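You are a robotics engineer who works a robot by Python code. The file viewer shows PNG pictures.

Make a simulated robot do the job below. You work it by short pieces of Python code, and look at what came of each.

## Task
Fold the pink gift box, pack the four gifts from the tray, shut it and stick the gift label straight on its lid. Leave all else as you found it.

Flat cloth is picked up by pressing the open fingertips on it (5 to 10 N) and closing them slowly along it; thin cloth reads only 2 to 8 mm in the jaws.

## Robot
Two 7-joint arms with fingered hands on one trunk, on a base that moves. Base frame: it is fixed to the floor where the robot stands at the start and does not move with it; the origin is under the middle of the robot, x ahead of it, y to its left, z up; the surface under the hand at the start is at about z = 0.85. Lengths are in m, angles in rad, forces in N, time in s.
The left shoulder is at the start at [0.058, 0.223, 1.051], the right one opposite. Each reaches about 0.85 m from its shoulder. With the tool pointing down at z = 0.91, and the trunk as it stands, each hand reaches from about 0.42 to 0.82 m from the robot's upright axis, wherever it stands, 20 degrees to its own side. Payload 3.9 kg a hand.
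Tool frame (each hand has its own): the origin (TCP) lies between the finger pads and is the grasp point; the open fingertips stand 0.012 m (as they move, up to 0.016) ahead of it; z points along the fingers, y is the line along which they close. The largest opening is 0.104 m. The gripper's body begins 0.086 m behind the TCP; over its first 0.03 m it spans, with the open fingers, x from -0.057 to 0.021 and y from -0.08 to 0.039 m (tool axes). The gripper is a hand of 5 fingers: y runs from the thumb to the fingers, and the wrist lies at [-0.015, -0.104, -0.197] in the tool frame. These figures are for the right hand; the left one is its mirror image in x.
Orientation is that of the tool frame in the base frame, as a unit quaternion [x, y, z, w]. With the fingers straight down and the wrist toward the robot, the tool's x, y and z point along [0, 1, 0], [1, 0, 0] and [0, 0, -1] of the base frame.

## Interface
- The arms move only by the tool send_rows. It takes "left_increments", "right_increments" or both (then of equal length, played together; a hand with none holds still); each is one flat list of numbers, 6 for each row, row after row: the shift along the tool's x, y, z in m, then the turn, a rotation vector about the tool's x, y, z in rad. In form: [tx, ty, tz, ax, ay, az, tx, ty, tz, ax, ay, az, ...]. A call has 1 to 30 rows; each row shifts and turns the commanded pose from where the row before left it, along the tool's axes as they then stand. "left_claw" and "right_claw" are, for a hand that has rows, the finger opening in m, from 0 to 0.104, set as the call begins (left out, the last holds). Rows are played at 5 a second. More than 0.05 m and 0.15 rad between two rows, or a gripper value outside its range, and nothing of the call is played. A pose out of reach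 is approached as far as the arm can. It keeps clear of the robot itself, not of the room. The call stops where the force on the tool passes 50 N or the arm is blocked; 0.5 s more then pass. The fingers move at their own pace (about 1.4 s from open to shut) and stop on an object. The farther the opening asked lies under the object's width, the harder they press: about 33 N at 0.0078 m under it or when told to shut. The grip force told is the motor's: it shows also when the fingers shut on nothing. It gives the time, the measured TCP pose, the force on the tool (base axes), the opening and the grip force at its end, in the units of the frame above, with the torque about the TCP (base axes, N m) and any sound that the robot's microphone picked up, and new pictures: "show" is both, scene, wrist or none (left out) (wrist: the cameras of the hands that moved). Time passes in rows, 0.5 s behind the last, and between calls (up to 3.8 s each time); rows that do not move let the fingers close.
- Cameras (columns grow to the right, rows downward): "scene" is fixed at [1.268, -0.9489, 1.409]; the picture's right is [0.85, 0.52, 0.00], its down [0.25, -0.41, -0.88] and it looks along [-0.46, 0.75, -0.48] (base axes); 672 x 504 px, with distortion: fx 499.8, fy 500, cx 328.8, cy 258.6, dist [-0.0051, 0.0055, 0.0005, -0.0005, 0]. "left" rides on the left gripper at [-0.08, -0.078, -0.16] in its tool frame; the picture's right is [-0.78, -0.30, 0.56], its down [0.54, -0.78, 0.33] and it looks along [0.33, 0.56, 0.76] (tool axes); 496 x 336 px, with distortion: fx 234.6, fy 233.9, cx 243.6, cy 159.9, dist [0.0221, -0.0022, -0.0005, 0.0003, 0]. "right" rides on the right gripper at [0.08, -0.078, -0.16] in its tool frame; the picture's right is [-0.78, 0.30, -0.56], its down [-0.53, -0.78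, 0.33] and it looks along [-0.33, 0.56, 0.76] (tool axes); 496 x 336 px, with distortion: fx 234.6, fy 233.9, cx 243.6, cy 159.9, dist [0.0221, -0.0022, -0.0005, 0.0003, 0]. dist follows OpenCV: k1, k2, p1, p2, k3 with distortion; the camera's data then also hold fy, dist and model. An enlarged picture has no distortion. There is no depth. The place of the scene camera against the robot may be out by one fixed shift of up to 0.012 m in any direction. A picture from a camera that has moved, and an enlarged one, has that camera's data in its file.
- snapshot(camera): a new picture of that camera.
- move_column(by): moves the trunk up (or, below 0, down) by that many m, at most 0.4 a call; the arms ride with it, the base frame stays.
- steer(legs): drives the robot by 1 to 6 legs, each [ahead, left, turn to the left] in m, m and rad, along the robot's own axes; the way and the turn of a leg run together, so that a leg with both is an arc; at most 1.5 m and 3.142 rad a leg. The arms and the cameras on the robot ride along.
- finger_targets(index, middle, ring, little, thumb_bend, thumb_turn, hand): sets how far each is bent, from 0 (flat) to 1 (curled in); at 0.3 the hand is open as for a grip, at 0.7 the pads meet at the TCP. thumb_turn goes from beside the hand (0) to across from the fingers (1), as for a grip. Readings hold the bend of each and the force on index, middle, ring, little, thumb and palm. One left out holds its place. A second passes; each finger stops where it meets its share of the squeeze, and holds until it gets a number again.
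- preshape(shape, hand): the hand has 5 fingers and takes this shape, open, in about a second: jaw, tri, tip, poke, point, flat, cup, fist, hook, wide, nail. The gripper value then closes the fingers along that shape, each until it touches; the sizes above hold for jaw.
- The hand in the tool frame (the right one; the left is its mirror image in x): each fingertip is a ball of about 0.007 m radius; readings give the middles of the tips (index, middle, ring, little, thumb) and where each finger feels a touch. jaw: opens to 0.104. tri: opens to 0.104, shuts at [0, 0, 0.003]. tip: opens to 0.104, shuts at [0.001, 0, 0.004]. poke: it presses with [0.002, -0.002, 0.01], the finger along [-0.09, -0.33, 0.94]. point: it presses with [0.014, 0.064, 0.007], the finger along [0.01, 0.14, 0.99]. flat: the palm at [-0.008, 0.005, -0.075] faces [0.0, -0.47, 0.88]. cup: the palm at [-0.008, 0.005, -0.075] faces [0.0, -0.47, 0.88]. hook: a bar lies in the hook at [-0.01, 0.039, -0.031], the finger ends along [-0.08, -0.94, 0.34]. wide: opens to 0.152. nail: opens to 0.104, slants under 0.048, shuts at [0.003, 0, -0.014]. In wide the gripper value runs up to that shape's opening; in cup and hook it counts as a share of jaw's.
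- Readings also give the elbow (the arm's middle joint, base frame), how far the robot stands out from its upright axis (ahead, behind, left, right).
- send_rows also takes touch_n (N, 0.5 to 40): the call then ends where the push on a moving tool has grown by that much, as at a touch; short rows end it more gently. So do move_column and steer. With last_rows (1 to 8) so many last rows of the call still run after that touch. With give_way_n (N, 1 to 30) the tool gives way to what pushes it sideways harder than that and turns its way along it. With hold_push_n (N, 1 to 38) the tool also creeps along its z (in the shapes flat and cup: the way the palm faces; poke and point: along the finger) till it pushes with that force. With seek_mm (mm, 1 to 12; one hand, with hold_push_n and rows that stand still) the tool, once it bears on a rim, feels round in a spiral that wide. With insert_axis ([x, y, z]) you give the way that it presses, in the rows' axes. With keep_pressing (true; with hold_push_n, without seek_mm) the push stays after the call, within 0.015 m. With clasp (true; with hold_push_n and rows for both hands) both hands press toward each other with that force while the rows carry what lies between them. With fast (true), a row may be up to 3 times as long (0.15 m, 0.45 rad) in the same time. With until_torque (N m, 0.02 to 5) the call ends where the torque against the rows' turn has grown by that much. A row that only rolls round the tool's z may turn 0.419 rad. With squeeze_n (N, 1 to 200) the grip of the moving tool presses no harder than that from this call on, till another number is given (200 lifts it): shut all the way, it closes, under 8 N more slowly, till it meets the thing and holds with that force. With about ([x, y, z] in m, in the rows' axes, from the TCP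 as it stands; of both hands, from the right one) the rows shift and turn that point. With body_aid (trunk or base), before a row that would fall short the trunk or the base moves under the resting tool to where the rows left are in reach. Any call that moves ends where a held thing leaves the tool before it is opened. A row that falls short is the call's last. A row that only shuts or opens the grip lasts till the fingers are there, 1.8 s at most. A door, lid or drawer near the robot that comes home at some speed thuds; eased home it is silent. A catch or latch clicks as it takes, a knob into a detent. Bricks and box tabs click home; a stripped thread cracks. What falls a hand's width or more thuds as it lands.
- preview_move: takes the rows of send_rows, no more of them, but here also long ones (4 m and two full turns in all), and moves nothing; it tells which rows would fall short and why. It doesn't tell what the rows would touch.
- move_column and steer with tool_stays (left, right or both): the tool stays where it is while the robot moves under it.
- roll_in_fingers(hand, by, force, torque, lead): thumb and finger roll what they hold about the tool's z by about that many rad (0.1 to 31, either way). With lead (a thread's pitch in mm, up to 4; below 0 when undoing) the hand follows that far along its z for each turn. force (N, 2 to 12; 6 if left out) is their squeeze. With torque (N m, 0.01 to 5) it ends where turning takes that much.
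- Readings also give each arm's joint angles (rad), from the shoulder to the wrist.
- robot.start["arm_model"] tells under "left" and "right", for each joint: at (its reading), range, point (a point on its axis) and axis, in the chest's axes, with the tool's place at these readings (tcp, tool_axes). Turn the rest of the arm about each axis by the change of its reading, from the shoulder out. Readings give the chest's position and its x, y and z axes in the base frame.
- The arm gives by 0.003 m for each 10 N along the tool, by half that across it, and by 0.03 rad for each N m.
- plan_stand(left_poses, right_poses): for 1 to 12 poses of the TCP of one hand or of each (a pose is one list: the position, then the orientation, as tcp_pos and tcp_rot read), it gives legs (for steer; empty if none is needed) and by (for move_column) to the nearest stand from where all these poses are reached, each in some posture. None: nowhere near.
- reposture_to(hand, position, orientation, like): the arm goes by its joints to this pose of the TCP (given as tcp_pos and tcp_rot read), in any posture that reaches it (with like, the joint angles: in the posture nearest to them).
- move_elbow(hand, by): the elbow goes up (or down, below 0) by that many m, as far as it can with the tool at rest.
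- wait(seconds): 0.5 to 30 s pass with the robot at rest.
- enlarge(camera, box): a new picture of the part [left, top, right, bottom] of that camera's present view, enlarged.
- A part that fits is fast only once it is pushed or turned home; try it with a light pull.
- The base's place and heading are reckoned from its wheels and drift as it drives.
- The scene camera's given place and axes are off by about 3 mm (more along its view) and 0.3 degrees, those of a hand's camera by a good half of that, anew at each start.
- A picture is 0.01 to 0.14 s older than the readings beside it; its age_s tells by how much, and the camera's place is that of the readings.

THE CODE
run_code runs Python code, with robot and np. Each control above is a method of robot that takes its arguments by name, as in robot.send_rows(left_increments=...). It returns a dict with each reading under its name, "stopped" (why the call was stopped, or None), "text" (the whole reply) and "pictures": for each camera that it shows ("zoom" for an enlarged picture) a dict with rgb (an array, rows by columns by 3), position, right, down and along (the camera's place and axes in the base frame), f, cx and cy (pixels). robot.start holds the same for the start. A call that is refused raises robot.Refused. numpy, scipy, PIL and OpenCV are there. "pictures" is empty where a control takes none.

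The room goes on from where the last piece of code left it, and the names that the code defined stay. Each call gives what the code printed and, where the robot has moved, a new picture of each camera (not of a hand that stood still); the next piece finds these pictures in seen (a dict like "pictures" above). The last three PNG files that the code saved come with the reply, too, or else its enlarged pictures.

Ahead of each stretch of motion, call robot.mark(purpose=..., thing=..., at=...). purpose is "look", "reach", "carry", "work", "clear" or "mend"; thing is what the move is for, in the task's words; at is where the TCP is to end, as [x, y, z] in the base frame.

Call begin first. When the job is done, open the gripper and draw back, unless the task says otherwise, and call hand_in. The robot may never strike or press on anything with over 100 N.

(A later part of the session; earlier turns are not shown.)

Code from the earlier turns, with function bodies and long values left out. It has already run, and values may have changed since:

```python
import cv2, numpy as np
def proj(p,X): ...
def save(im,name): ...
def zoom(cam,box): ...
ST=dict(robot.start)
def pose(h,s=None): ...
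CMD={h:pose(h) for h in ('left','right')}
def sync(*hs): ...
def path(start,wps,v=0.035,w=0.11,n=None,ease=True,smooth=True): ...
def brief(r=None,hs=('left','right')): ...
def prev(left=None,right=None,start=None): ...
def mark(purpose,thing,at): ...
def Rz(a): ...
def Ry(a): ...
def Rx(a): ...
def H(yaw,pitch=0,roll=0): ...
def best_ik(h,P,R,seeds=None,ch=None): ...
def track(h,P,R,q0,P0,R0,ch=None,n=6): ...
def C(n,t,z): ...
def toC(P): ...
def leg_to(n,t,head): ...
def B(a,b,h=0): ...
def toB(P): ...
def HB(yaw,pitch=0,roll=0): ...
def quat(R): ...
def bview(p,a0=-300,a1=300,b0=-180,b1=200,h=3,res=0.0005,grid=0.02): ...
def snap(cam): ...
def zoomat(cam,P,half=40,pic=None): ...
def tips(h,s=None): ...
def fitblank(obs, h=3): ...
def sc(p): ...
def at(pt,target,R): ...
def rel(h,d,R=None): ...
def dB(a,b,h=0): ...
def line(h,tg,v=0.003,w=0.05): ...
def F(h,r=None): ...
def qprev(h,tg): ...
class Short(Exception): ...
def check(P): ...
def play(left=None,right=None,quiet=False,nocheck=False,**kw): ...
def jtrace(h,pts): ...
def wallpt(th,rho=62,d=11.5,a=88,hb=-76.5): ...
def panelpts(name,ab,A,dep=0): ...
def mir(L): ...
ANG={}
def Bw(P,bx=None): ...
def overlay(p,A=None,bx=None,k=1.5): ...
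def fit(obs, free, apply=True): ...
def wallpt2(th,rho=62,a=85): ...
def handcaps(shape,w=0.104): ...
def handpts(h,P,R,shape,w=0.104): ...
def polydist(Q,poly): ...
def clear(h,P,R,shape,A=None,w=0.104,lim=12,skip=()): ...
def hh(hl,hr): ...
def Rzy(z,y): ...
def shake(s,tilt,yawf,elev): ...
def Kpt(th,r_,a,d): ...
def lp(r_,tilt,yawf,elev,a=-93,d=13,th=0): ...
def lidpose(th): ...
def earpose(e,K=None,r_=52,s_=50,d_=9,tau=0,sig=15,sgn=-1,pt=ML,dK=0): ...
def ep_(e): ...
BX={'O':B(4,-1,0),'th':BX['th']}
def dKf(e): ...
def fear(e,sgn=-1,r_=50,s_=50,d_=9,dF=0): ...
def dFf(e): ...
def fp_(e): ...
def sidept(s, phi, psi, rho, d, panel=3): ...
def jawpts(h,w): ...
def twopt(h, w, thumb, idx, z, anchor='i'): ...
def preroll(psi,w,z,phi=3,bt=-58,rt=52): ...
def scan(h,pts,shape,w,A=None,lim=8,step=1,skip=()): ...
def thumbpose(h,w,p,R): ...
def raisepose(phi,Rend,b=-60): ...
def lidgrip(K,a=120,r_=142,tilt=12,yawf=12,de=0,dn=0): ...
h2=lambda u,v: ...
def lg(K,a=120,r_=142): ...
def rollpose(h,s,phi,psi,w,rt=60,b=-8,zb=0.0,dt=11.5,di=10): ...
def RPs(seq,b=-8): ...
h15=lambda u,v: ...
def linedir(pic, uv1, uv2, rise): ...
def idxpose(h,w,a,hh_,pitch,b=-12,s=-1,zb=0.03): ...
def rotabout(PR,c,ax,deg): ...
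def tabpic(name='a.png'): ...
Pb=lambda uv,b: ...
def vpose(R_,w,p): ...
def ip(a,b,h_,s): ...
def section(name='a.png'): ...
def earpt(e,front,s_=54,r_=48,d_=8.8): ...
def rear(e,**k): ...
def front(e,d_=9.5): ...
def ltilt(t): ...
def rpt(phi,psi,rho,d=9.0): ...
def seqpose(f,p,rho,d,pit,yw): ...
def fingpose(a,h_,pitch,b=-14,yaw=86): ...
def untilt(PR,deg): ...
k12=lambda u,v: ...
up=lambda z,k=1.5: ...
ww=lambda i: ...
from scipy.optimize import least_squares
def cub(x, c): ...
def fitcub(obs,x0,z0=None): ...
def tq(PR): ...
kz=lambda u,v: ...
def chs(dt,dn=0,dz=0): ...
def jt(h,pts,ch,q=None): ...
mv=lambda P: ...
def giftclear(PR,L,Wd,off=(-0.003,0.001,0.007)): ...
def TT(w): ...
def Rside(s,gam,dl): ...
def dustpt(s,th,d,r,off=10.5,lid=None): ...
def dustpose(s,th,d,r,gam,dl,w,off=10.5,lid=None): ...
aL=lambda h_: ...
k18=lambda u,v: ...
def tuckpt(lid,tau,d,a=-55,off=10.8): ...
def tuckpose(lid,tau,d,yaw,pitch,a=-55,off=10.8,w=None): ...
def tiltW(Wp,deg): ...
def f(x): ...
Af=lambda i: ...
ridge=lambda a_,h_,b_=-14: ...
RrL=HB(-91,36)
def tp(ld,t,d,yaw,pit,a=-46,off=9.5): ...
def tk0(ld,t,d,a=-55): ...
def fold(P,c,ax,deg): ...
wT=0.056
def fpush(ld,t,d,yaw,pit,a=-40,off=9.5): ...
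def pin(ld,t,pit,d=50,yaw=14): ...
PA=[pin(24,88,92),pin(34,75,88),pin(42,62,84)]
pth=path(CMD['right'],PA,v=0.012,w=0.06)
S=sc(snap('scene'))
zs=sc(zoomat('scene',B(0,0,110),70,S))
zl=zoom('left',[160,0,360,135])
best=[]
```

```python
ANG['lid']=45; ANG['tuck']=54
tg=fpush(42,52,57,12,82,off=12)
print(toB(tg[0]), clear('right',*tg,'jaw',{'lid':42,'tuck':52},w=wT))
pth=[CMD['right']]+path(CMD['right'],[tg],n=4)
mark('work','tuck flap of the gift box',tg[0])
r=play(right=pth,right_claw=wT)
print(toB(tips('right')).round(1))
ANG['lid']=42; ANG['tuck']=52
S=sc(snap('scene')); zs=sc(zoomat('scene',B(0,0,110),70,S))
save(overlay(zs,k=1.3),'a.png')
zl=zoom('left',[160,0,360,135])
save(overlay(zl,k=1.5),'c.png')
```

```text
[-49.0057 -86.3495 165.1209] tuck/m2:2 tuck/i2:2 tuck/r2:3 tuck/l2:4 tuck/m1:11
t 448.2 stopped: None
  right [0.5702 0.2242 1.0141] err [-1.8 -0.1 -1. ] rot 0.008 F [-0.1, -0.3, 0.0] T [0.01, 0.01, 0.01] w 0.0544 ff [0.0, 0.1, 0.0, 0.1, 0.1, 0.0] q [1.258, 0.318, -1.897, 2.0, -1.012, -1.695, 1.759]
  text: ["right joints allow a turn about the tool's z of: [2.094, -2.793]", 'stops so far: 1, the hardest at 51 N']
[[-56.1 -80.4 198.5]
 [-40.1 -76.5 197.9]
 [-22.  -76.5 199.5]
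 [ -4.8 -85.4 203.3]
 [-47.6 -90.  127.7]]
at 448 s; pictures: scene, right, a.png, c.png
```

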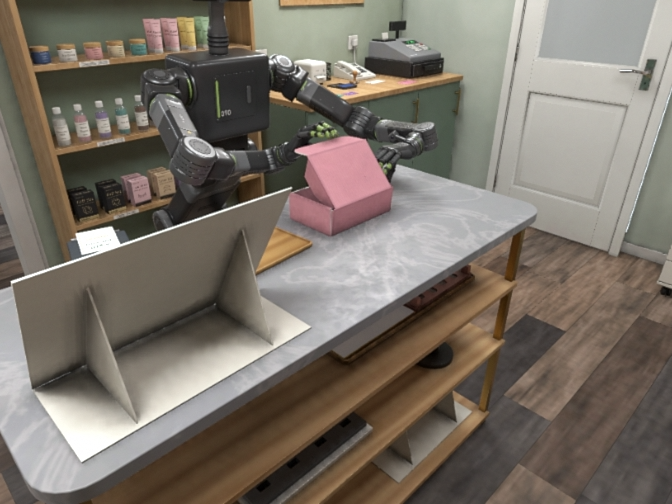

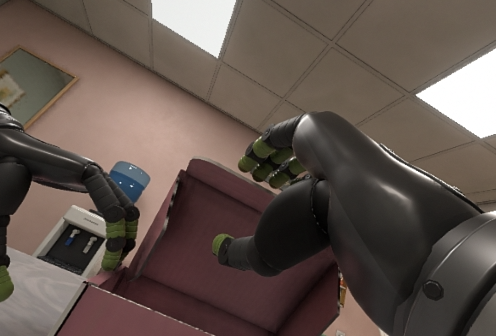

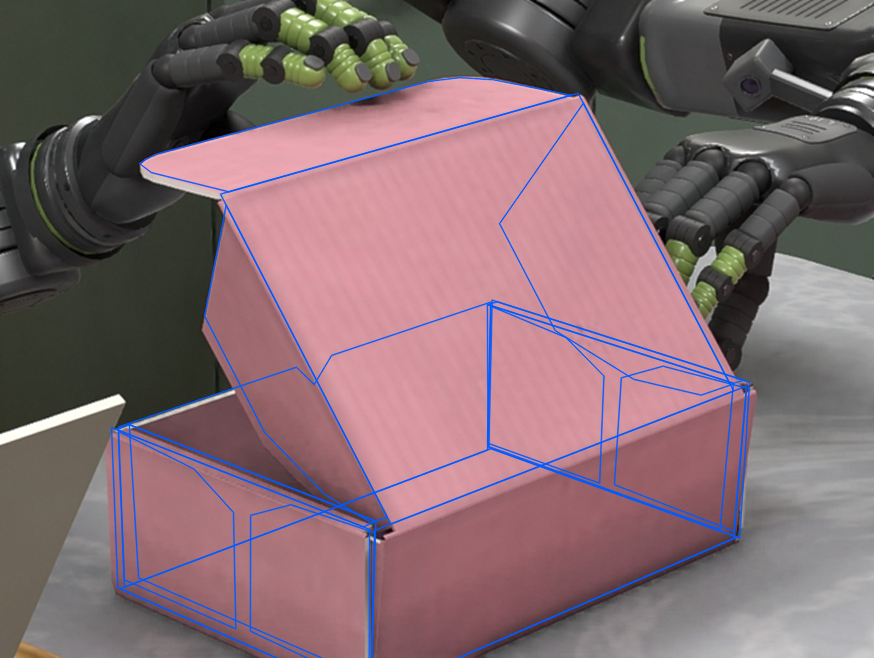

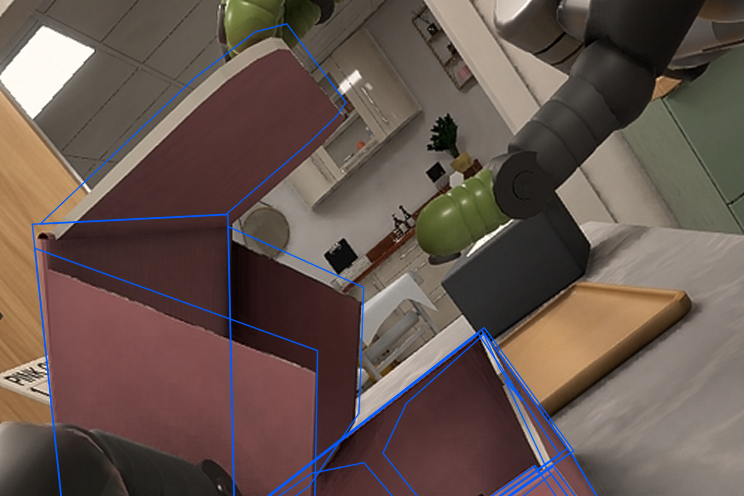

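```python
seq=[(47,63,57,11,80,8.5),(52,77,55,10,75,8.5),(56,95,51,8,67,8.5)]
PB=[fpush(ld,t,d,y_,p_,off=o) for ld,t,d,y_,p_,o in seq]
pth=path(CMD['right'],PB,v=0.008,w=0.05)
print(len(pth))
mark('work','tuck flap of the gift box',PB[-1][0])
r=play(right=pth); brief(hs=('left',))
print(toB(tips('right')).round(1))
ANG['lid']=56; ANG['tuck']=90
S=sc(snap('scene')); zs=sc(zoomat('scene',B(0,0,100),70,S))
save(overlay(zs,k=1.3),'a.png')
zl=zoom('left',[200,20,400,155])
save(overlay(zl,k=1.5),'c.png')
```

```text
12
t 451.1 stopped: None
  right [0.5618 0.226  0.9421] err [-2.2  0.2 -0.5] rot 0.009 F [-2.7, 0.5, 1.8] T [-0.05, -0.11, -0.04] w 0.055 ff [0.1, 3.5, 0.0, 0.0, 0.1, 0.1] q [1.084, 0.3, -1.808, 1.993, -0.885, -1.677, 1.658]
  text: ["right joints allow a turn about the tool's z of: [1.571, -2.618]", 'stops so far: 1, the hardest at 51 N']
t 451.1 stopped: None
  left [0.6744 0.3013 0.9118] err [-0.2 -2.6 16.3] rot 0.046 F [1.8, -1.5, 22.3] T [-0.83, 0.04, 0.1] w 0.0595 ff [0.2, 22.7, 0.0, 0.1, 0.1, 0.1] q [0.998, 0.538, -0.651, 1.005, 2.122, -1.436, -1.438]
  text: ["right joints allow a turn about the tool's z of: [1.571, -2.618]", 'stops so far: 1, the hardest at 51 N']
[[ -56.5  -80.   123. ]
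 [ -39.7  -78.7  122.1]
 [ -22.3  -78.3  125. ]
 [  -6.   -87.   131.8]
 [ -45.9 -107.7   57.5]]
at 451 s; pictures: scene, right, a.png, c.png
```

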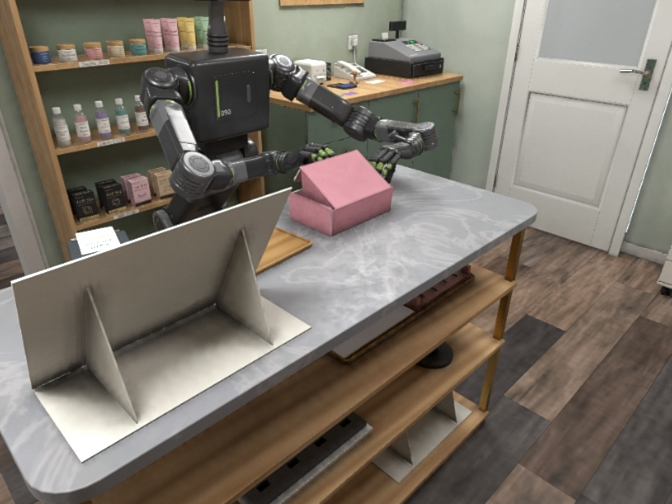

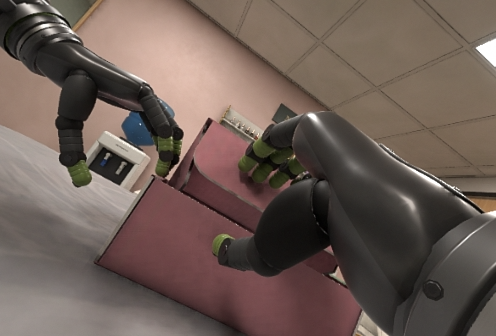

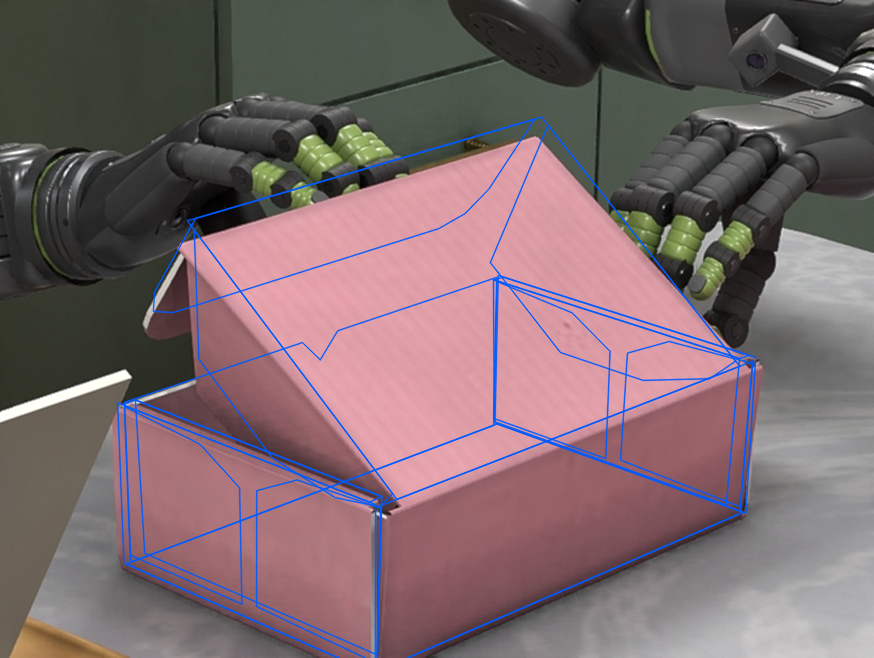

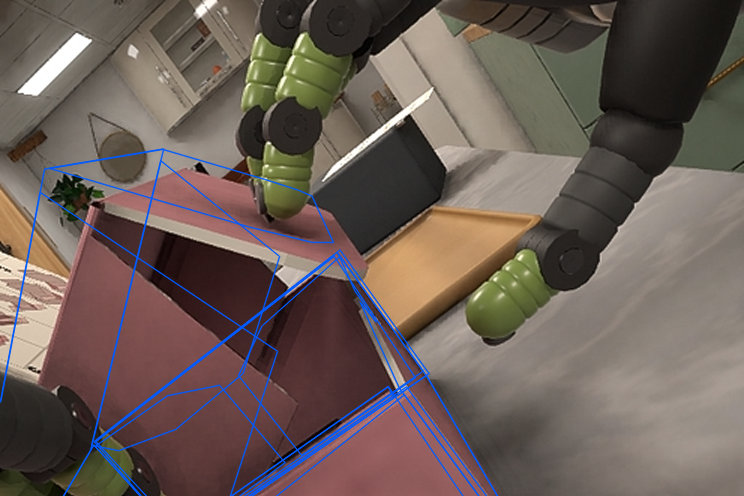

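```python
out=[]
for ld,t in [(61,84),(62.5,82)]:
    A={**ANG,'lid':ld,'tuck':t}
    out.append(np.hstack([overlay(zs,A,k=1.2)[80:470,50:650],overlay(zl,A,k=1.25)[:390,:500]]))
    print(ld,t,[tuckpt(ld,t,d,-40,9.5).round(1) for d in (0,30,35,40,45,50)], 'edge',tuckpt(ld,t,68,0,2.5).round(1))
save(np.vstack(out),'a.png')
print(ST.get('right_touch'))
```

```text
61 84 [array([-40. , -57.6, 157.8]), array([-40. , -75.4, 133.6]), array([-40. , -78.4, 129.6]), array([-40. , -81.4, 125.6]), array([-40. , -84.4, 121.6]), array([-40. , -87.3, 117.6])] edge [  0.  -92.4  98.9]
62.5 82 [array([-40. , -59.5, 154.4]), array([-40. , -77.5, 130.5]), array([-40. , -80.5, 126.5]), array([-40. , -83.6, 122.5]), array([-40. , -86.6, 118.5]), array([-40. , -89.6, 114.5])] edge [  0.  -94.8  95.9]
[None, [-0.0152, 0.0326, 0.0101], None, None, None]
at 451 s; pictures: a.png
```

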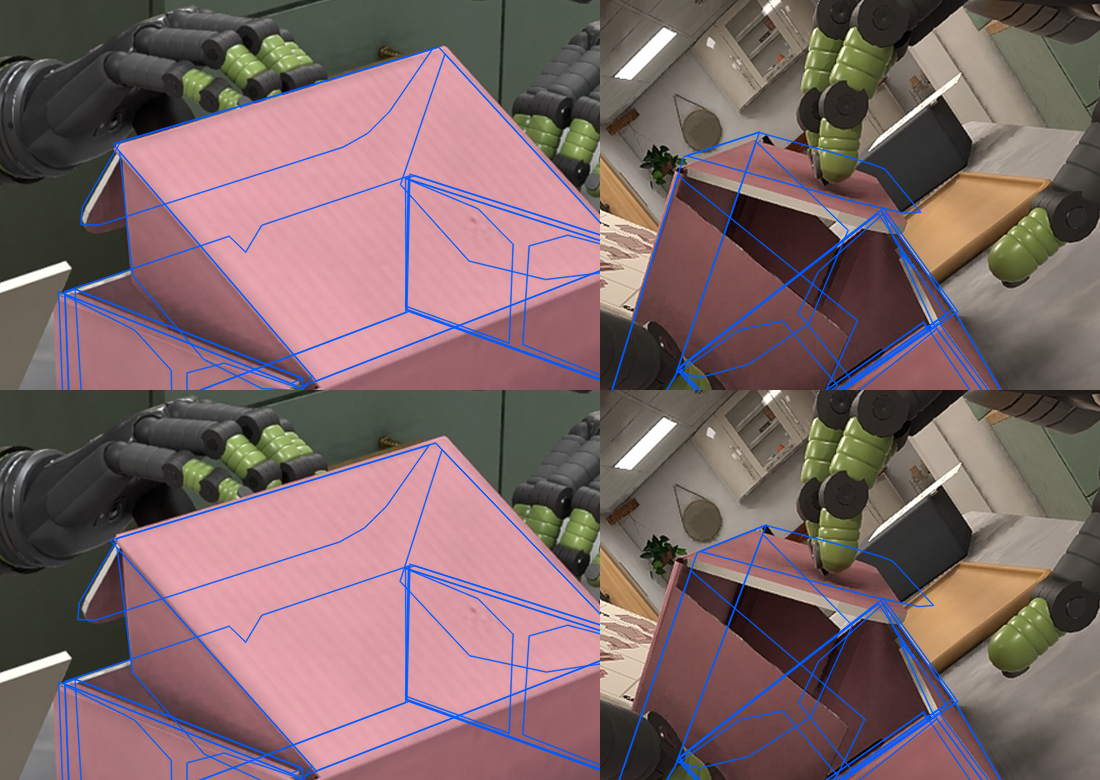

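```python
seq=[(61,98,41,8,67,8.5),(62,110,41,7,66,8.5)]
PB=[fpush(ld,t,d,y_,p_,off=o) for ld,t,d,y_,p_,o in seq]
for s_,(P,R) in zip(seq,PB): print(tuckpt(s_[0],s_[1],s_[2],-40,s_[5]).round(1),clear('right',P,R,'jaw',{'lid':s_[0],'tuck':s_[1]},w=wT,lim=15))
pth=path(CMD['right'],PB,v=0.005,w=0.05)
print(len(pth))
mark('work','tuck flap of the gift box',PB[-1][0])
r=play(right=pth); brief(hs=('left',))
print(toB(tips('right')).round(1),ST.get('right_touch'))
ANG['lid']=61; ANG['tuck']=105
S=sc(snap('scene')); zs=sc(zoomat('scene',B(0,0,100),70,S))
save(overlay(zs,k=1.3),'a.png')
zl=zoom('left',[200,40,400,175])
save(overlay(zl,k=1.5),'c.png')
```

```text
[-40.  -73.5 117.5] tuck/m2:-2 tuck/r2:0 tuck/i2:0 tuck/m1:15
[-40.  -66.4 110.8] F/t2:9 tuck/m2:-2 tuck/r2:0 tuck/i2:0 tuck/m1:13 tuck/r1:15 tuck/i1:15
5
t 452.7 stopped: None
  right [0.5697 0.2237 0.9296] err [-3.4 -0.1 -0.7] rot 0.01 F [-4.0, 1.2, 1.7] T [-0.1, -0.16, -0.07] w 0.0552 ff [0.0, 4.7, 0.0, 0.1, 0.0, 0.1] q [1.082, 0.288, -1.813, 1.946, -0.866, -1.676, 1.686]
  text: ["right joints allow a turn about the tool's z of: [1.571, -2.618]", 'stops so far: 1, the hardest at 51 N']
t 452.7 stopped: None
  left [0.6738 0.3018 0.9118] err [-0.8 -2.1 16.3] rot 0.046 F [1.6, -0.8, 22.5] T [-0.83, 0.01, 0.03] w 0.0595 ff [0.2, 22.5, 0.1, 0.1, 0.0, 0.0] q [0.998, 0.539, -0.649, 1.009, 2.122, -1.436, -1.436]
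  text: ["right joints allow a turn about the tool's z of: [1.571, -2.618]", 'stops so far: 1, the hardest at 51 N']
[[ -56.   -71.2  110.2]
 [ -38.9  -68.9  110.7]
 [ -21.8  -69.9  112.3]
 [  -5.6  -78.9  119.3]
 [ -45.7 -100.1   45.2]] [None, [-0.0149, 0.0344, 0.0124], None, None, None]
at 453 s; pictures: scene, right, a.png, c.png
```

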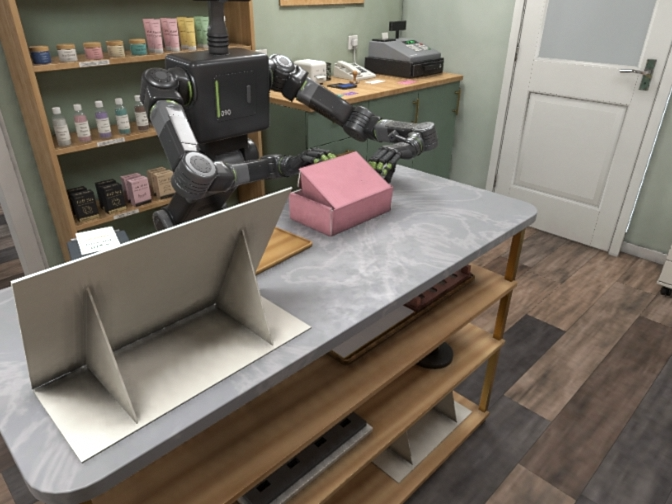

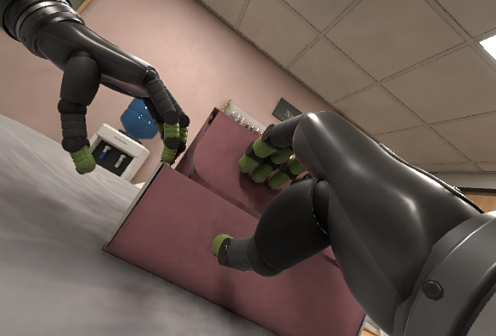

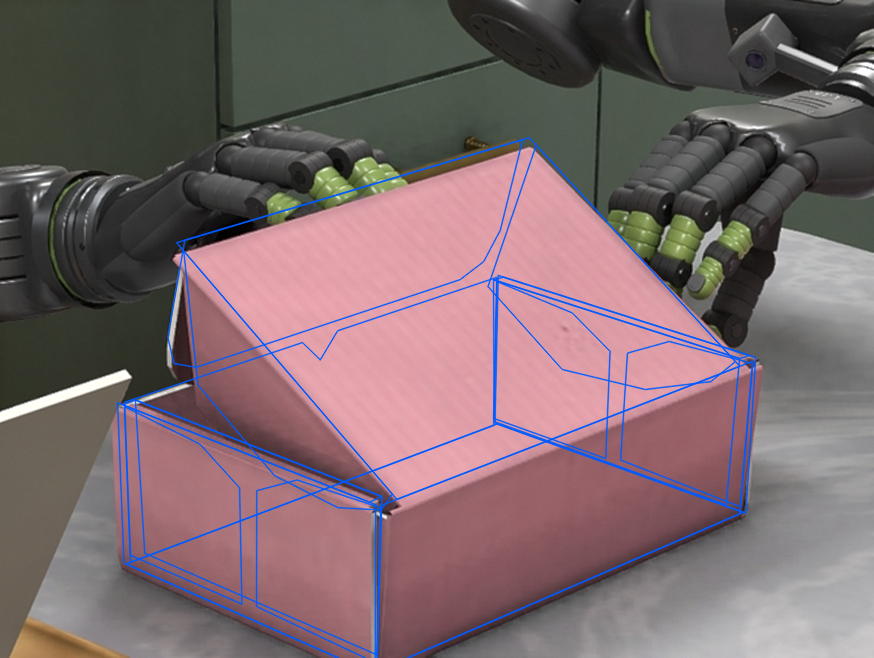

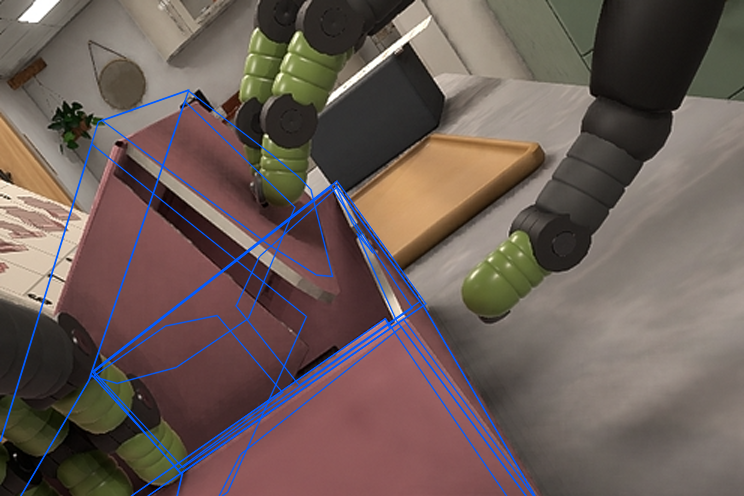

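```python
seq=[(66.5,109,41,7,66,8.5),(71.5,106,40,7,65,8.5)]
PB=[fpush(ld,t,d,y_,p_,off=o) for ld,t,d,y_,p_,o in seq]
for s_,(P,R) in zip(seq,PB): print(tuckpt(s_[0],s_[1],s_[2],-40,s_[5]).round(1),clear('right',P,R,'jaw',{'lid':s_[0],'tuck':s_[1]},w=wT,lim=15))
pth=path(CMD['right'],PB,v=0.005,w=0.05)
print(len(pth))
mark('work','tuck flap of the gift box',PB[-1][0])
r=play(right=pth); brief(hs=('left',))
print(toB(tips('right')).round(1),ST.get('right_touch'))
ANG['lid']=72; ANG['tuck']=102
S=sc(snap('scene')); zs=sc(zoomat('scene',B(0,0,100),70,S))
save(overlay(zs,k=1.3),'a.png')
zl=zoom('left',[200,40,400,175])
save(overlay(zl,k=1.5),'c.png')
```

```text
[-40.  -69.4  99.6] F/t2:12 F/i2:15 tuck/m2:-2 tuck/r2:0 tuck/i2:0 tuck/m1:12 tuck/r1:14 tuck/i1:14 tuck/l2:15
[-40.  -72.9  88.1] F/i2:3 F/m2:4 F/r2:4 F/l2:13 tuck/m2:-2 tuck/r2:0 tuck/i2:0 tuck/m1:11 tuck/r1:13 tuck/i1:13 tuck/l2:15
7
t 454.5 stopped: None
  right [0.5639 0.225  0.9082] err [-2.4 -0.4  0.3] rot 0.011 F [-2.1, 1.6, 0.7] T [-0.03, -0.1, -0.03] w 0.0553 ff [0.0, 3.4, 0.0, 0.1, 0.1, 0.0] q [1.04, 0.284, -1.829, 1.916, -0.892, -1.674, 1.709]
  text: ["right joints allow a turn about the tool's z of: [1.571, -2.618]", 'stops so far: 1, the hardest at 51 N']
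t 454.5 stopped: None
  left [0.674  0.3015 0.9118] err [-0.6 -2.4 16.3] rot 0.046 F [0.7, -1.4, 22.6] T [-0.87, 0.0, 0.02] w 0.0594 ff [0.2, 22.8, 0.0, 0.2, 0.0, 0.0] q [0.998, 0.539, -0.649, 1.009, 2.122, -1.436, -1.435]
  text: ["right joints allow a turn about the tool's z of: [1.571, -2.618]", 'stops so far: 1, the hardest at 51 N']
[[ -55.9  -76.7   88.6]
 [ -38.8  -74.3   89.1]
 [ -21.7  -75.4   90.6]
 [  -5.6  -84.2   97.8]
 [ -45.5 -106.6   23.9]] [None, [-0.0166, 0.0342, 0.0123], None, None, None]
at 455 s; pictures: scene, right, a.png, c.png
```

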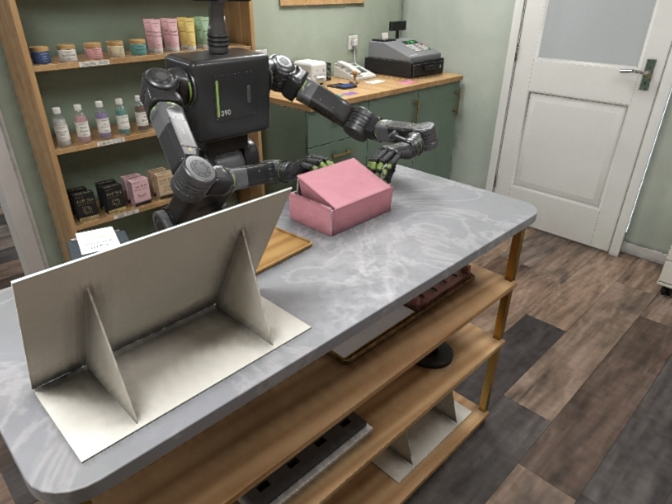

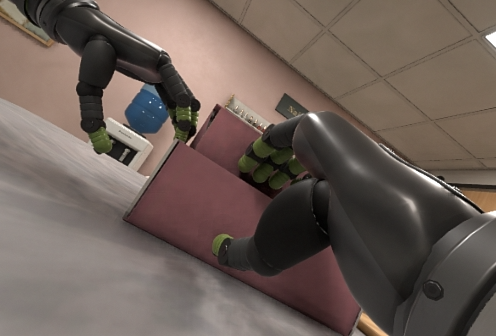

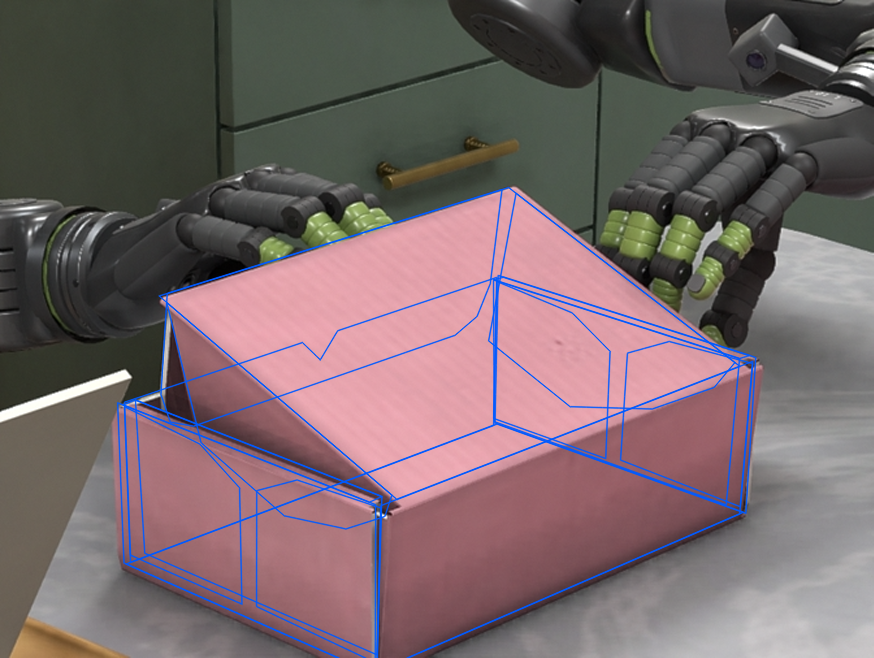

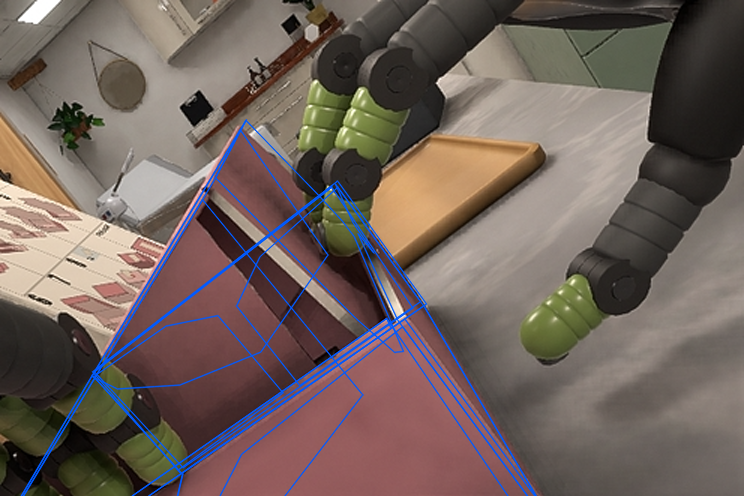

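```python
IT=np.array([-0.0062,0.0376,0.0037])
def lidpt(ld,s,a,off=9.5): return panelpts('lid',(a,150+s),{**ANG,'lid':ld},off)[0]
print([lidpt(l_,122,-84).round(1) for l_ in (72,76,80,85,90,91.5)])
RL2=HB(-91,30)
WL=[at(IT,B(-121,-18,102),RrL),at(IT,B(-116,-28,134),HB(-91,33)),at(IT,B(-96,-36,138),RL2),at(IT,B(*lidpt(72,122,-84,10.0)),RL2)]
pthL=path(CMD['left'],WL,v=0.015,w=0.06)
for P,R in pthL: print(toB(P+R@IT).round(0),clear('left',P,R,'jaw',w=0.06,lim=8,skip=('eFL','eKL','dL')))
print(check({'left':pthL}))
fin=at(IT,B(*lidpt(91.5,122,-84)),RL2); print(clear('left',*fin,'jaw',{'lid':91.5,'tuck':92},w=0.06,lim=12,skip=('eFL','eKL','dL')), check({'left':pthL+[fin]}))
```

```text
[array([-84. , -33.4, 126.2]), array([-84. , -36.6, 118.2]), array([-84. , -39.2, 110.1]), array([-84. , -41.7,  99.7]), array([-84. , -43.3,  89.2]), array([-84. , -43.6,  86. ])]
[-119.  -13.   70.] L1/m2:-8 L1/i2:-8 L1/r2:-6 L1/i1:2 L1/m1:2 L1/r1:6 L1/l2:7 L2/i2:-4 L2/m2:-4 L2/r2:-3 L2/i1:1 L2/m1:1 L2/r1:5 L2/l2:8 L3/i2:1 L3/m2:1 L3/r2:4
[-121.  -15.   83.] L1/i2:-3 L1/m2:-3 L1/r2:1 L2/i2:-4 L2/m2:-4 L2/r2:0 L3/i2:4 L3/m2:4 L3/r2:7
[-121.  -17.   98.] 
[-120.  -20.  113.] lid/i2:5 lid/m2:6
[-118.  -24.  128.] 
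[-113.  -30.  136.] 
[-98. -36. 138.] 
[-87. -34. 132.] lid/i2:4
[-84. -33. 127.] lid/i2:0 lid/m2:5
None
lid/i2:-1 lid/m2:-1 lid/r2:3 None
at 455 s; pictures: scene
```

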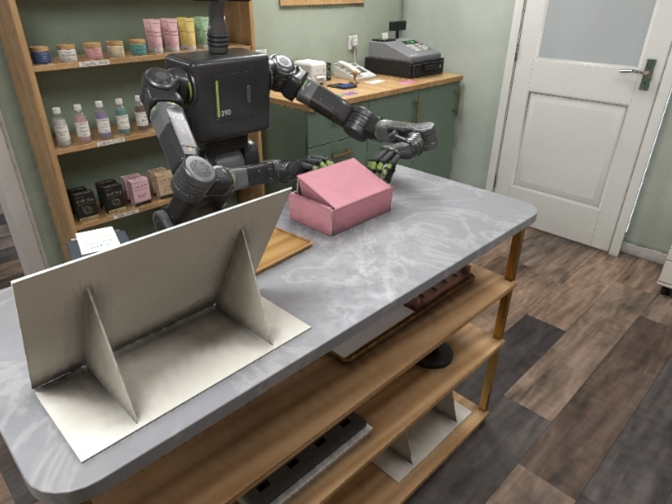

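```python
WL=[rel('left',[0,0,0.022]),at(IT,B(-123,-19,112),RrL),at(IT,B(-116,-28,136),HB(-91,33)),at(IT,B(-96,-35,139),RL2),at(IT,B(*lidpt(72,122,-84,9.5)),RL2)]
pthL=path(CMD['left'],WL,v=0.014,w=0.06)
print(len(pthL))
mark('reach','lid of the gift box',WL[-1][0])
r=play(left=pthL); brief(hs=('right',))
print(toB(tips('left')).round(1),ST.get('left_touch'))
S=sc(snap('scene')); zs=sc(zoomat('scene',B(0,0,90),70,S))
save(overlay(zs,k=1.3),'a.png')
```

```text
10
t 456.9 stopped: None
  left [0.6462 0.276  0.9624] err [-0.7 -0.9  1.8] rot 0.003 F [0.6, -1.3, 0.0] T [0.02, 0.01, 0.01] w 0.0585 ff [0.0, 0.0, 0.0, 0.0, 0.1, 0.0] q [1.077, 0.585, -0.721, 1.272, 2.021, -1.367, -1.143]
  text: ["left joints allow a turn about the tool's z of: [1.745, -4.014]", 'stops so far: 1, the hardest at 51 N']
t 456.9 stopped: None
  right [0.5658 0.2243 0.9055] err [-0.5 -1.1 -2.4] rot 0.01 F [0.2, -0.1, 0.6] T [0.04, -0.02, 0.01] w 0.0555 ff [0.0, 0.0, 0.0, 0.0, 0.0, 0.0] q [1.04, 0.286, -1.827, 1.918, -0.892, -1.672, 1.709]
  text: ["left joints allow a turn about the tool's z of: [1.745, -4.014]", 'stops so far: 1, the hardest at 51 N']
[[ -82.9  -33.7  128. ]
 [ -83.4  -16.4  127.6]
 [ -84.1   -0.3  129.7]
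 [ -87.8   15.   142.6]
 [-148.7  -26.8   90.3]] [None, [0.0084, 0.0369, 0.0123], None, None, None]
at 457 s; pictures: scene, left, a.png
```

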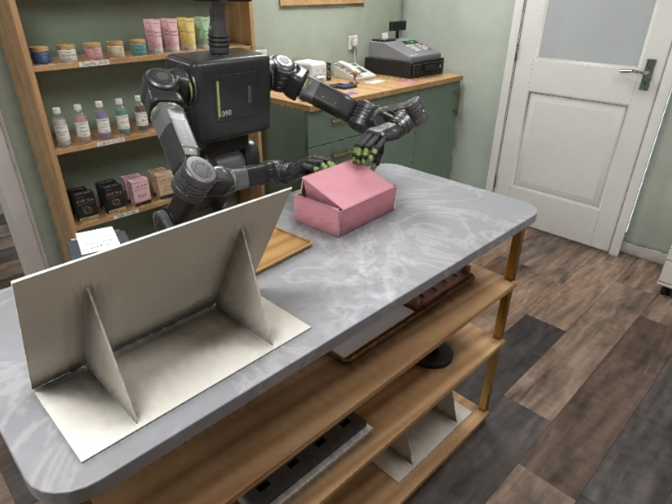

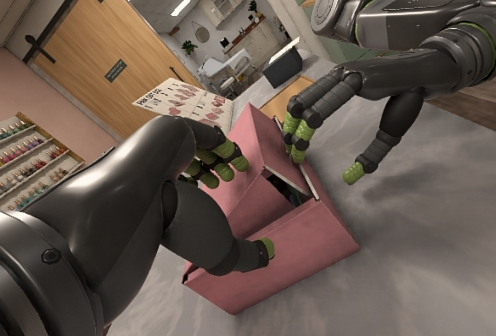

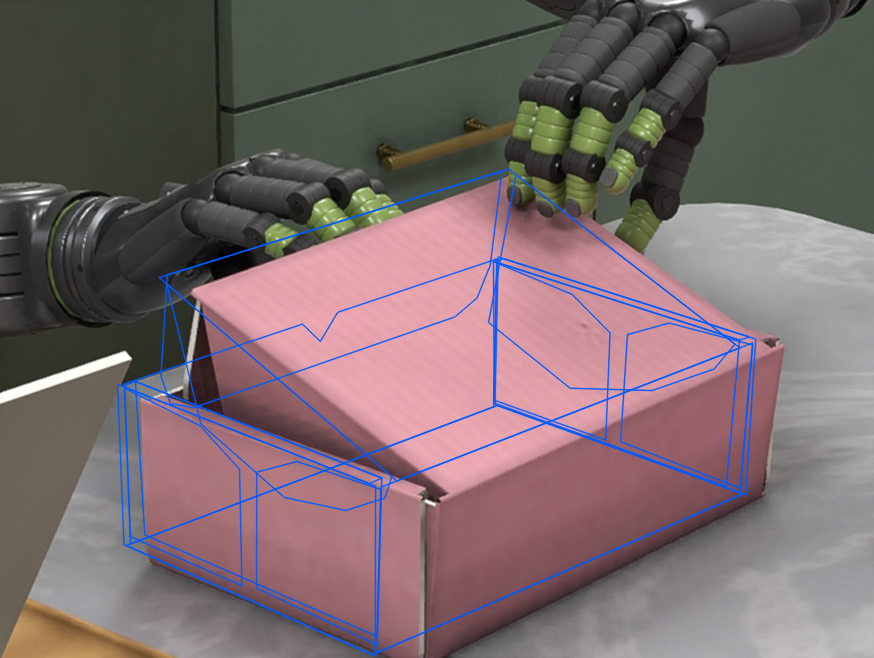

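```python
BX_old=dict(BX)
def off_fit(pic,pairs):
    # pairs: (3D point in box mm, blue px, real px) in picture px
    def f(x):
        bx={'O':B(x[0],x[1],0),'th':BX['th']+x[2]}; out=[]
        for P,d in pairs:
            out+=list(proj(pic,Bw(np.array(P,float),bx))[0]-proj(pic,Bw(np.array(P,float)))[0]-np.array(d))
        return out
    s=least_squares(f,[0,0,0]); print(s.x.round(1),np.round(s.fun,1)); return s.x
x=off_fit(zs,[((118,78,76),(np.array([428,500])-[376,490])/1.3),((-118,78,76),(np.array([783,345])-[762,344])/1.3),((118,-78,76),(np.array([140,400])-[119,386])/1.3),((118,-78,0),(np.array([150,562])-[122,548])/1.3)])
BX.update({'O':B(x[0],x[1],0),'th':BX['th']+x[2]})
print(BX)
save(overlay(zs,k=1.3),'a.png')
save(np.vstack([overlay(snap('left'),k=1.5),overlay(snap('right'),k=1.5)]),'b.png')
print(toB(tips('left')).round(1)); print(toB(tips('right')).round(1))
```

```text
[-1.7 13.3  3.6] [-2.1 -0.1 -1.3 -1.   4.6  0.5 -1.2  1.5]
{'O': array([0.6571, 0.1541, 0.85  ]), 'th': np.float64(-10.53703714645141)}
[[ -84.   -41.8  128. ]
 [ -83.4  -24.5  127.6]
 [ -83.1   -8.4  129.7]
 [ -85.8    7.1  142.6]
 [-149.2  -30.8   90.3]]
[[ -59.4  -84.3   85.8]
 [ -42.2  -83.    86.2]
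 [ -25.2  -85.1   87.8]
 [  -9.6  -94.8   95. ]
 [ -50.9 -115.1   21.3]]
at 457 s; pictures: a.png, b.png
```

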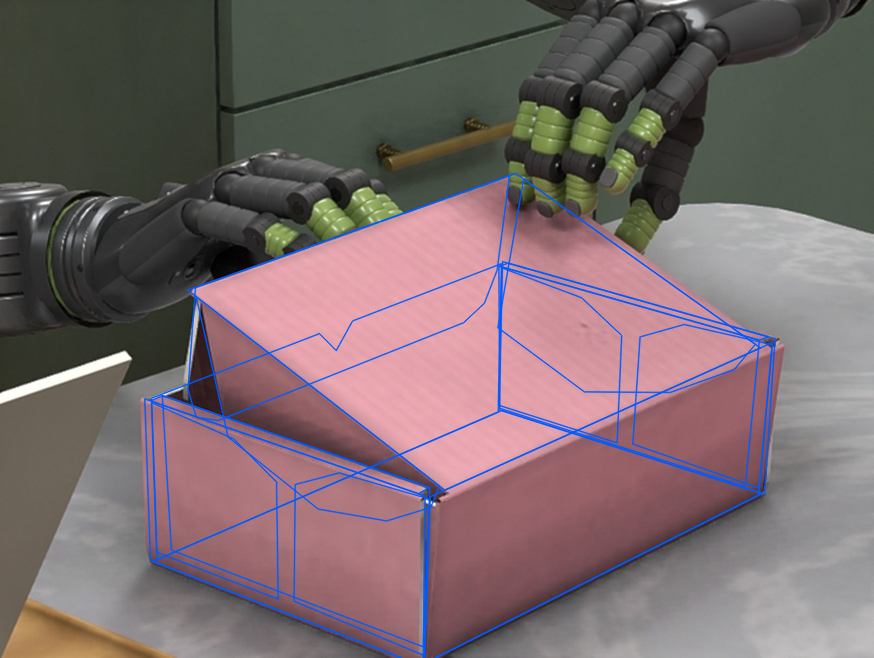

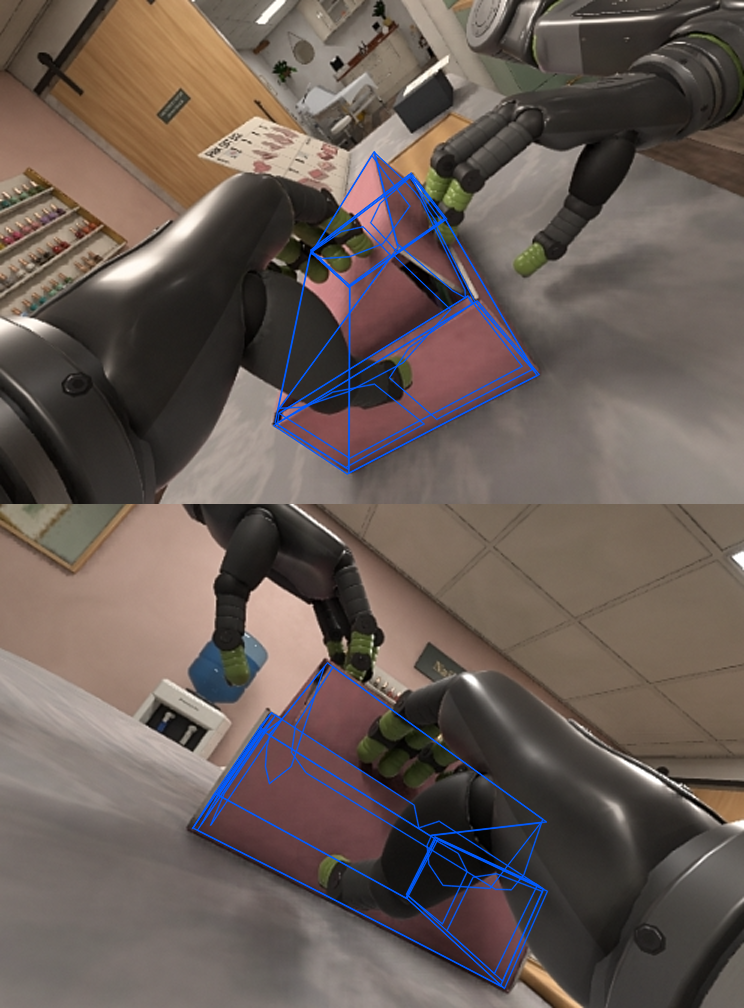

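```python
RL2=CMD['left'][1]
WL=[at(IT,B(*lidpt(l_,130,-84,9.0)),RL2) for l_ in (76,80,84,88,91.5,94)]
print([toB(P+R@IT).round(1) for P,R in WL])
pthL=path(CMD['left'],WL,v=0.004,w=0.06)
print(len(pthL))
mark('work','lid of the gift box',WL[-1][0])
r=play(left=pthL,touch_n=12); print(r.get('heard'))
print(toB(tips('left')).round(1),ST.get('left_touch'))
ANG['lid']=91.5; ANG['tuck']=92
S=sc(snap('scene')); zs=sc(zoomat('scene',B(0,0,60),70,S))
save(up(zs,1.3) if False else zs['rgb'],'b.png'); save(overlay(zs,k=1.3),'a.png')
```

```text
[array([-84. , -44.4, 119.9]), array([-84. , -47.2, 111.2]), array([-84. , -49.3, 102.4]), array([-84. , -50.8,  93.4]), array([-84. , -51.6,  85.5]), array([-84. , -51.8,  79.8])]
14
t 460.3 stopped: None
  left [0.6362 0.2778 0.9163] err [-0.3  0.   2.1] rot 0.002 F [-0.1, 0.5, 1.5] T [-0.04, -0.01, -0.03] w 0.06 ff [0.1, 1.6, 0.1, 0.0, 0.0, 0.1] q [0.977, 0.59, -0.714, 1.29, 2.004, -1.332, -1.215]
  text: ["left joints allow a turn about the tool's z of: [1.92, -3.84]", 'stops so far: 1, the hardest at 51 N']
None
[[ -84.   -52.1   82. ]
 [ -82.   -34.7   81.6]
 [ -83.   -18.7   83.7]
 [ -85.7   -3.2   96.6]
 [-149.1  -40.9   44.1]] [None, [0.015, 0.0383, 0.0123], None, None, None]
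at 460 s; pictures: scene, left, b.png, a.png
```

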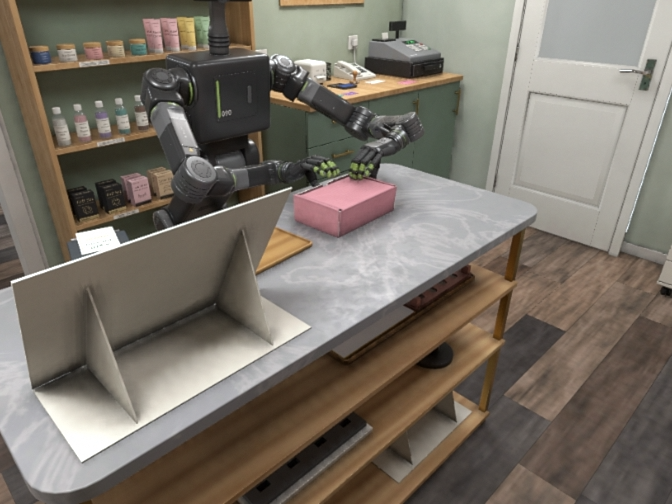

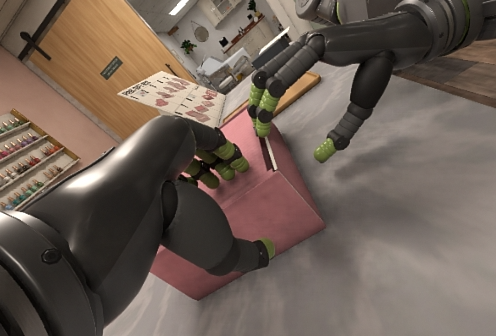

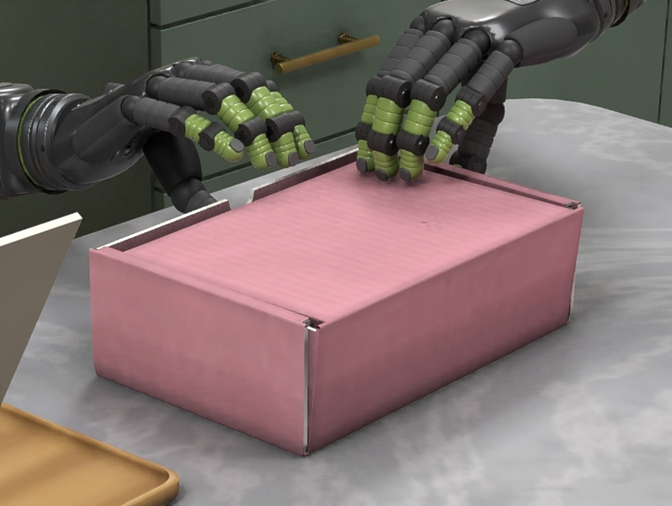

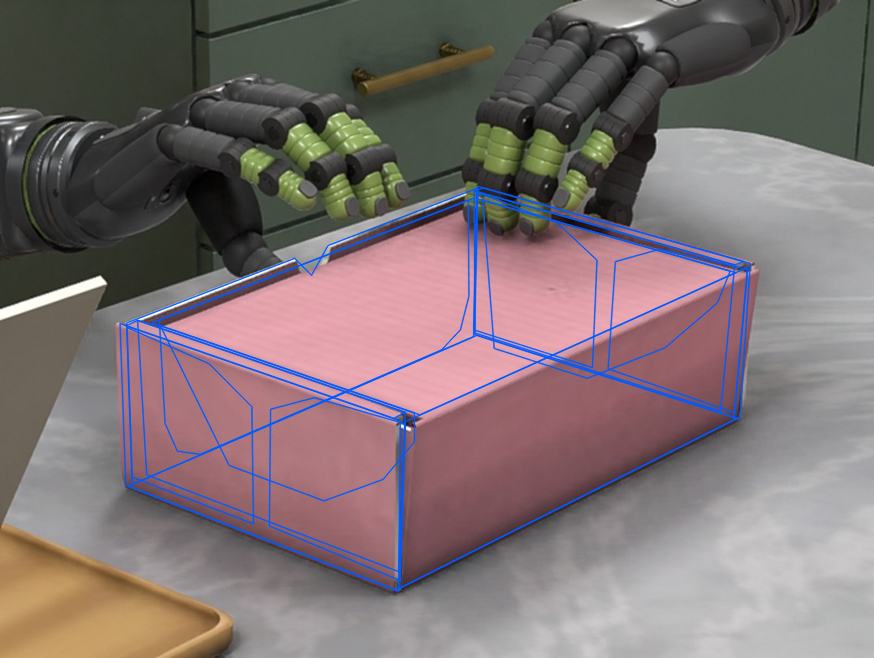

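```python
tg=rel('left',[0,0,-0.010])
mark('work','lid of the gift box',tg[0])
r=play(left=line('left',tg,v=0.0015),touch_n=6); print(r.get('heard'))
print(toB(tips('left')).round(1),ST.get('left_touch'))
S=sc(snap('scene')); zs=sc(zoomat('scene',B(0,0,50),62,S))
save(zs['rgb'],'b.png')
zl=zoom('left',[180,80,360,202]); save(zl['rgb'],'c.png')
```

```text
t 462.0 stopped: stopped in row 6 (left hand): the force on the tool changed by as much as was asked; the commanded pose now lies on the row's line, as far along as the tool got
  left [0.6362 0.2774 0.9137] err [0. 0. 0.] rot 0.0 F [0.8, 0.7, 3.6] T [-0.18, -0.04, -0.02] w 0.0592 ff [0.1, 4.0, 0.0, 0.0, 0.0, 0.0] q [0.97, 0.585, -0.705, 1.283, 2.009, -1.335, -1.229]
  text: ["left joints allow a turn about the tool's z of: [1.92, -3.84]", 'stops so far: 1, the hardest at 51 N', "stopped in row 6 (left hand): the force on the tool changed by as much as was asked; the commanded pose now lies on the row's line, as far along as the tool got"]
None
[[ -83.7  -51.8   81. ]
 [ -83.1  -34.8   79.3]
 [ -82.9  -18.6   81.5]
 [ -85.7   -3.1   94.5]
 [-148.4  -40.8   41.1]] [None, [0.0142, 0.0369, 0.0119], None, None, None]
at 462 s; pictures: scene, b.png, c.png
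```

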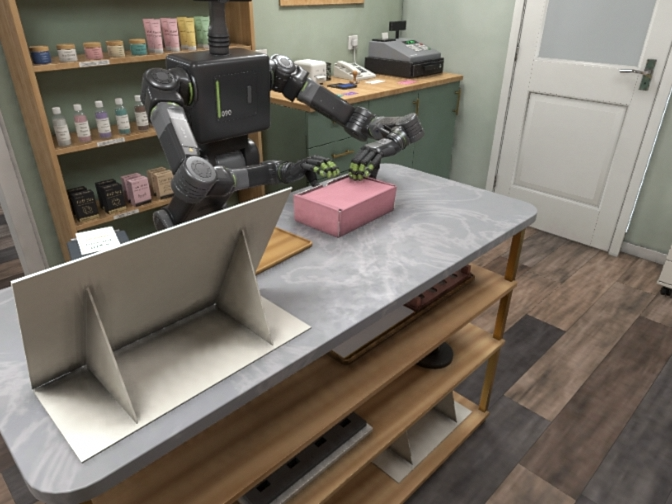

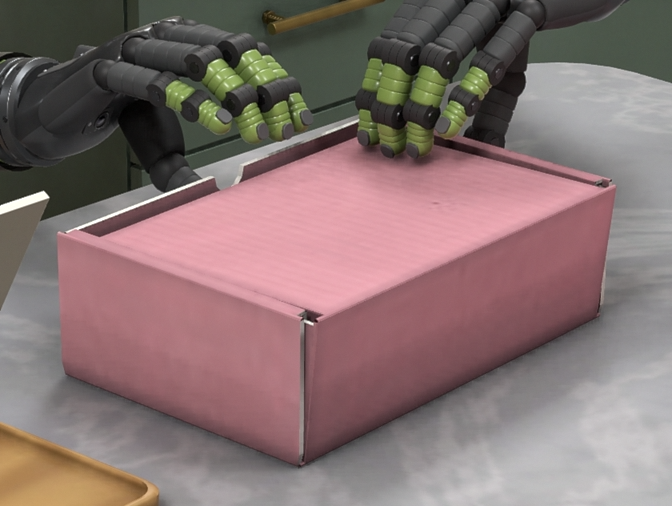

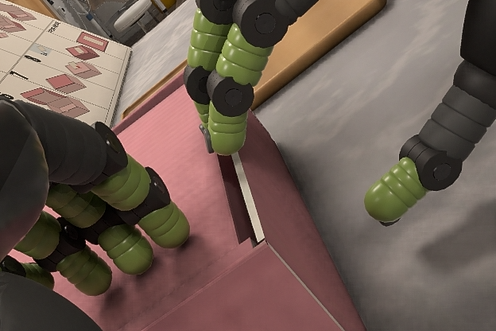

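```python
for nme in ('LZ','D1','LOOK'):
    v=globals()[nme]
    print(nme,type(v), list(v.keys())[:12] if isinstance(v,dict) else len(v))
zb=zoom('left',[150,70,235,128]); save(up(zb,2) if isinstance(up(zb,2),np.ndarray) else zb['rgb'],'a.png')
zl2=zoom('left',[250,15,330,70]); save(up(zl2,2),'b.png')
zs2=sc(zoomat('scene',np.array([0.34,-0.39,0.92]),45)); save(zs2['rgb'],'c.png')
```

```text
LZ <class 'dict'> ['position', 'right', 'down', 'along', 'f', 'cx', 'cy', 'age_s', 'rgb']
D1 <class 'dict'> ['position', 'right', 'down', 'along', 'f', 'cx', 'cy', 'age_s', 'rgb']
LOOK <class 'dict'> ['position', 'right', 'down', 'along', 'f', 'cx', 'cy', 'fy', 'dist', 'model', 'age_s', 'rgb']
at 462 s; pictures: a.png, b.png, c.png
```

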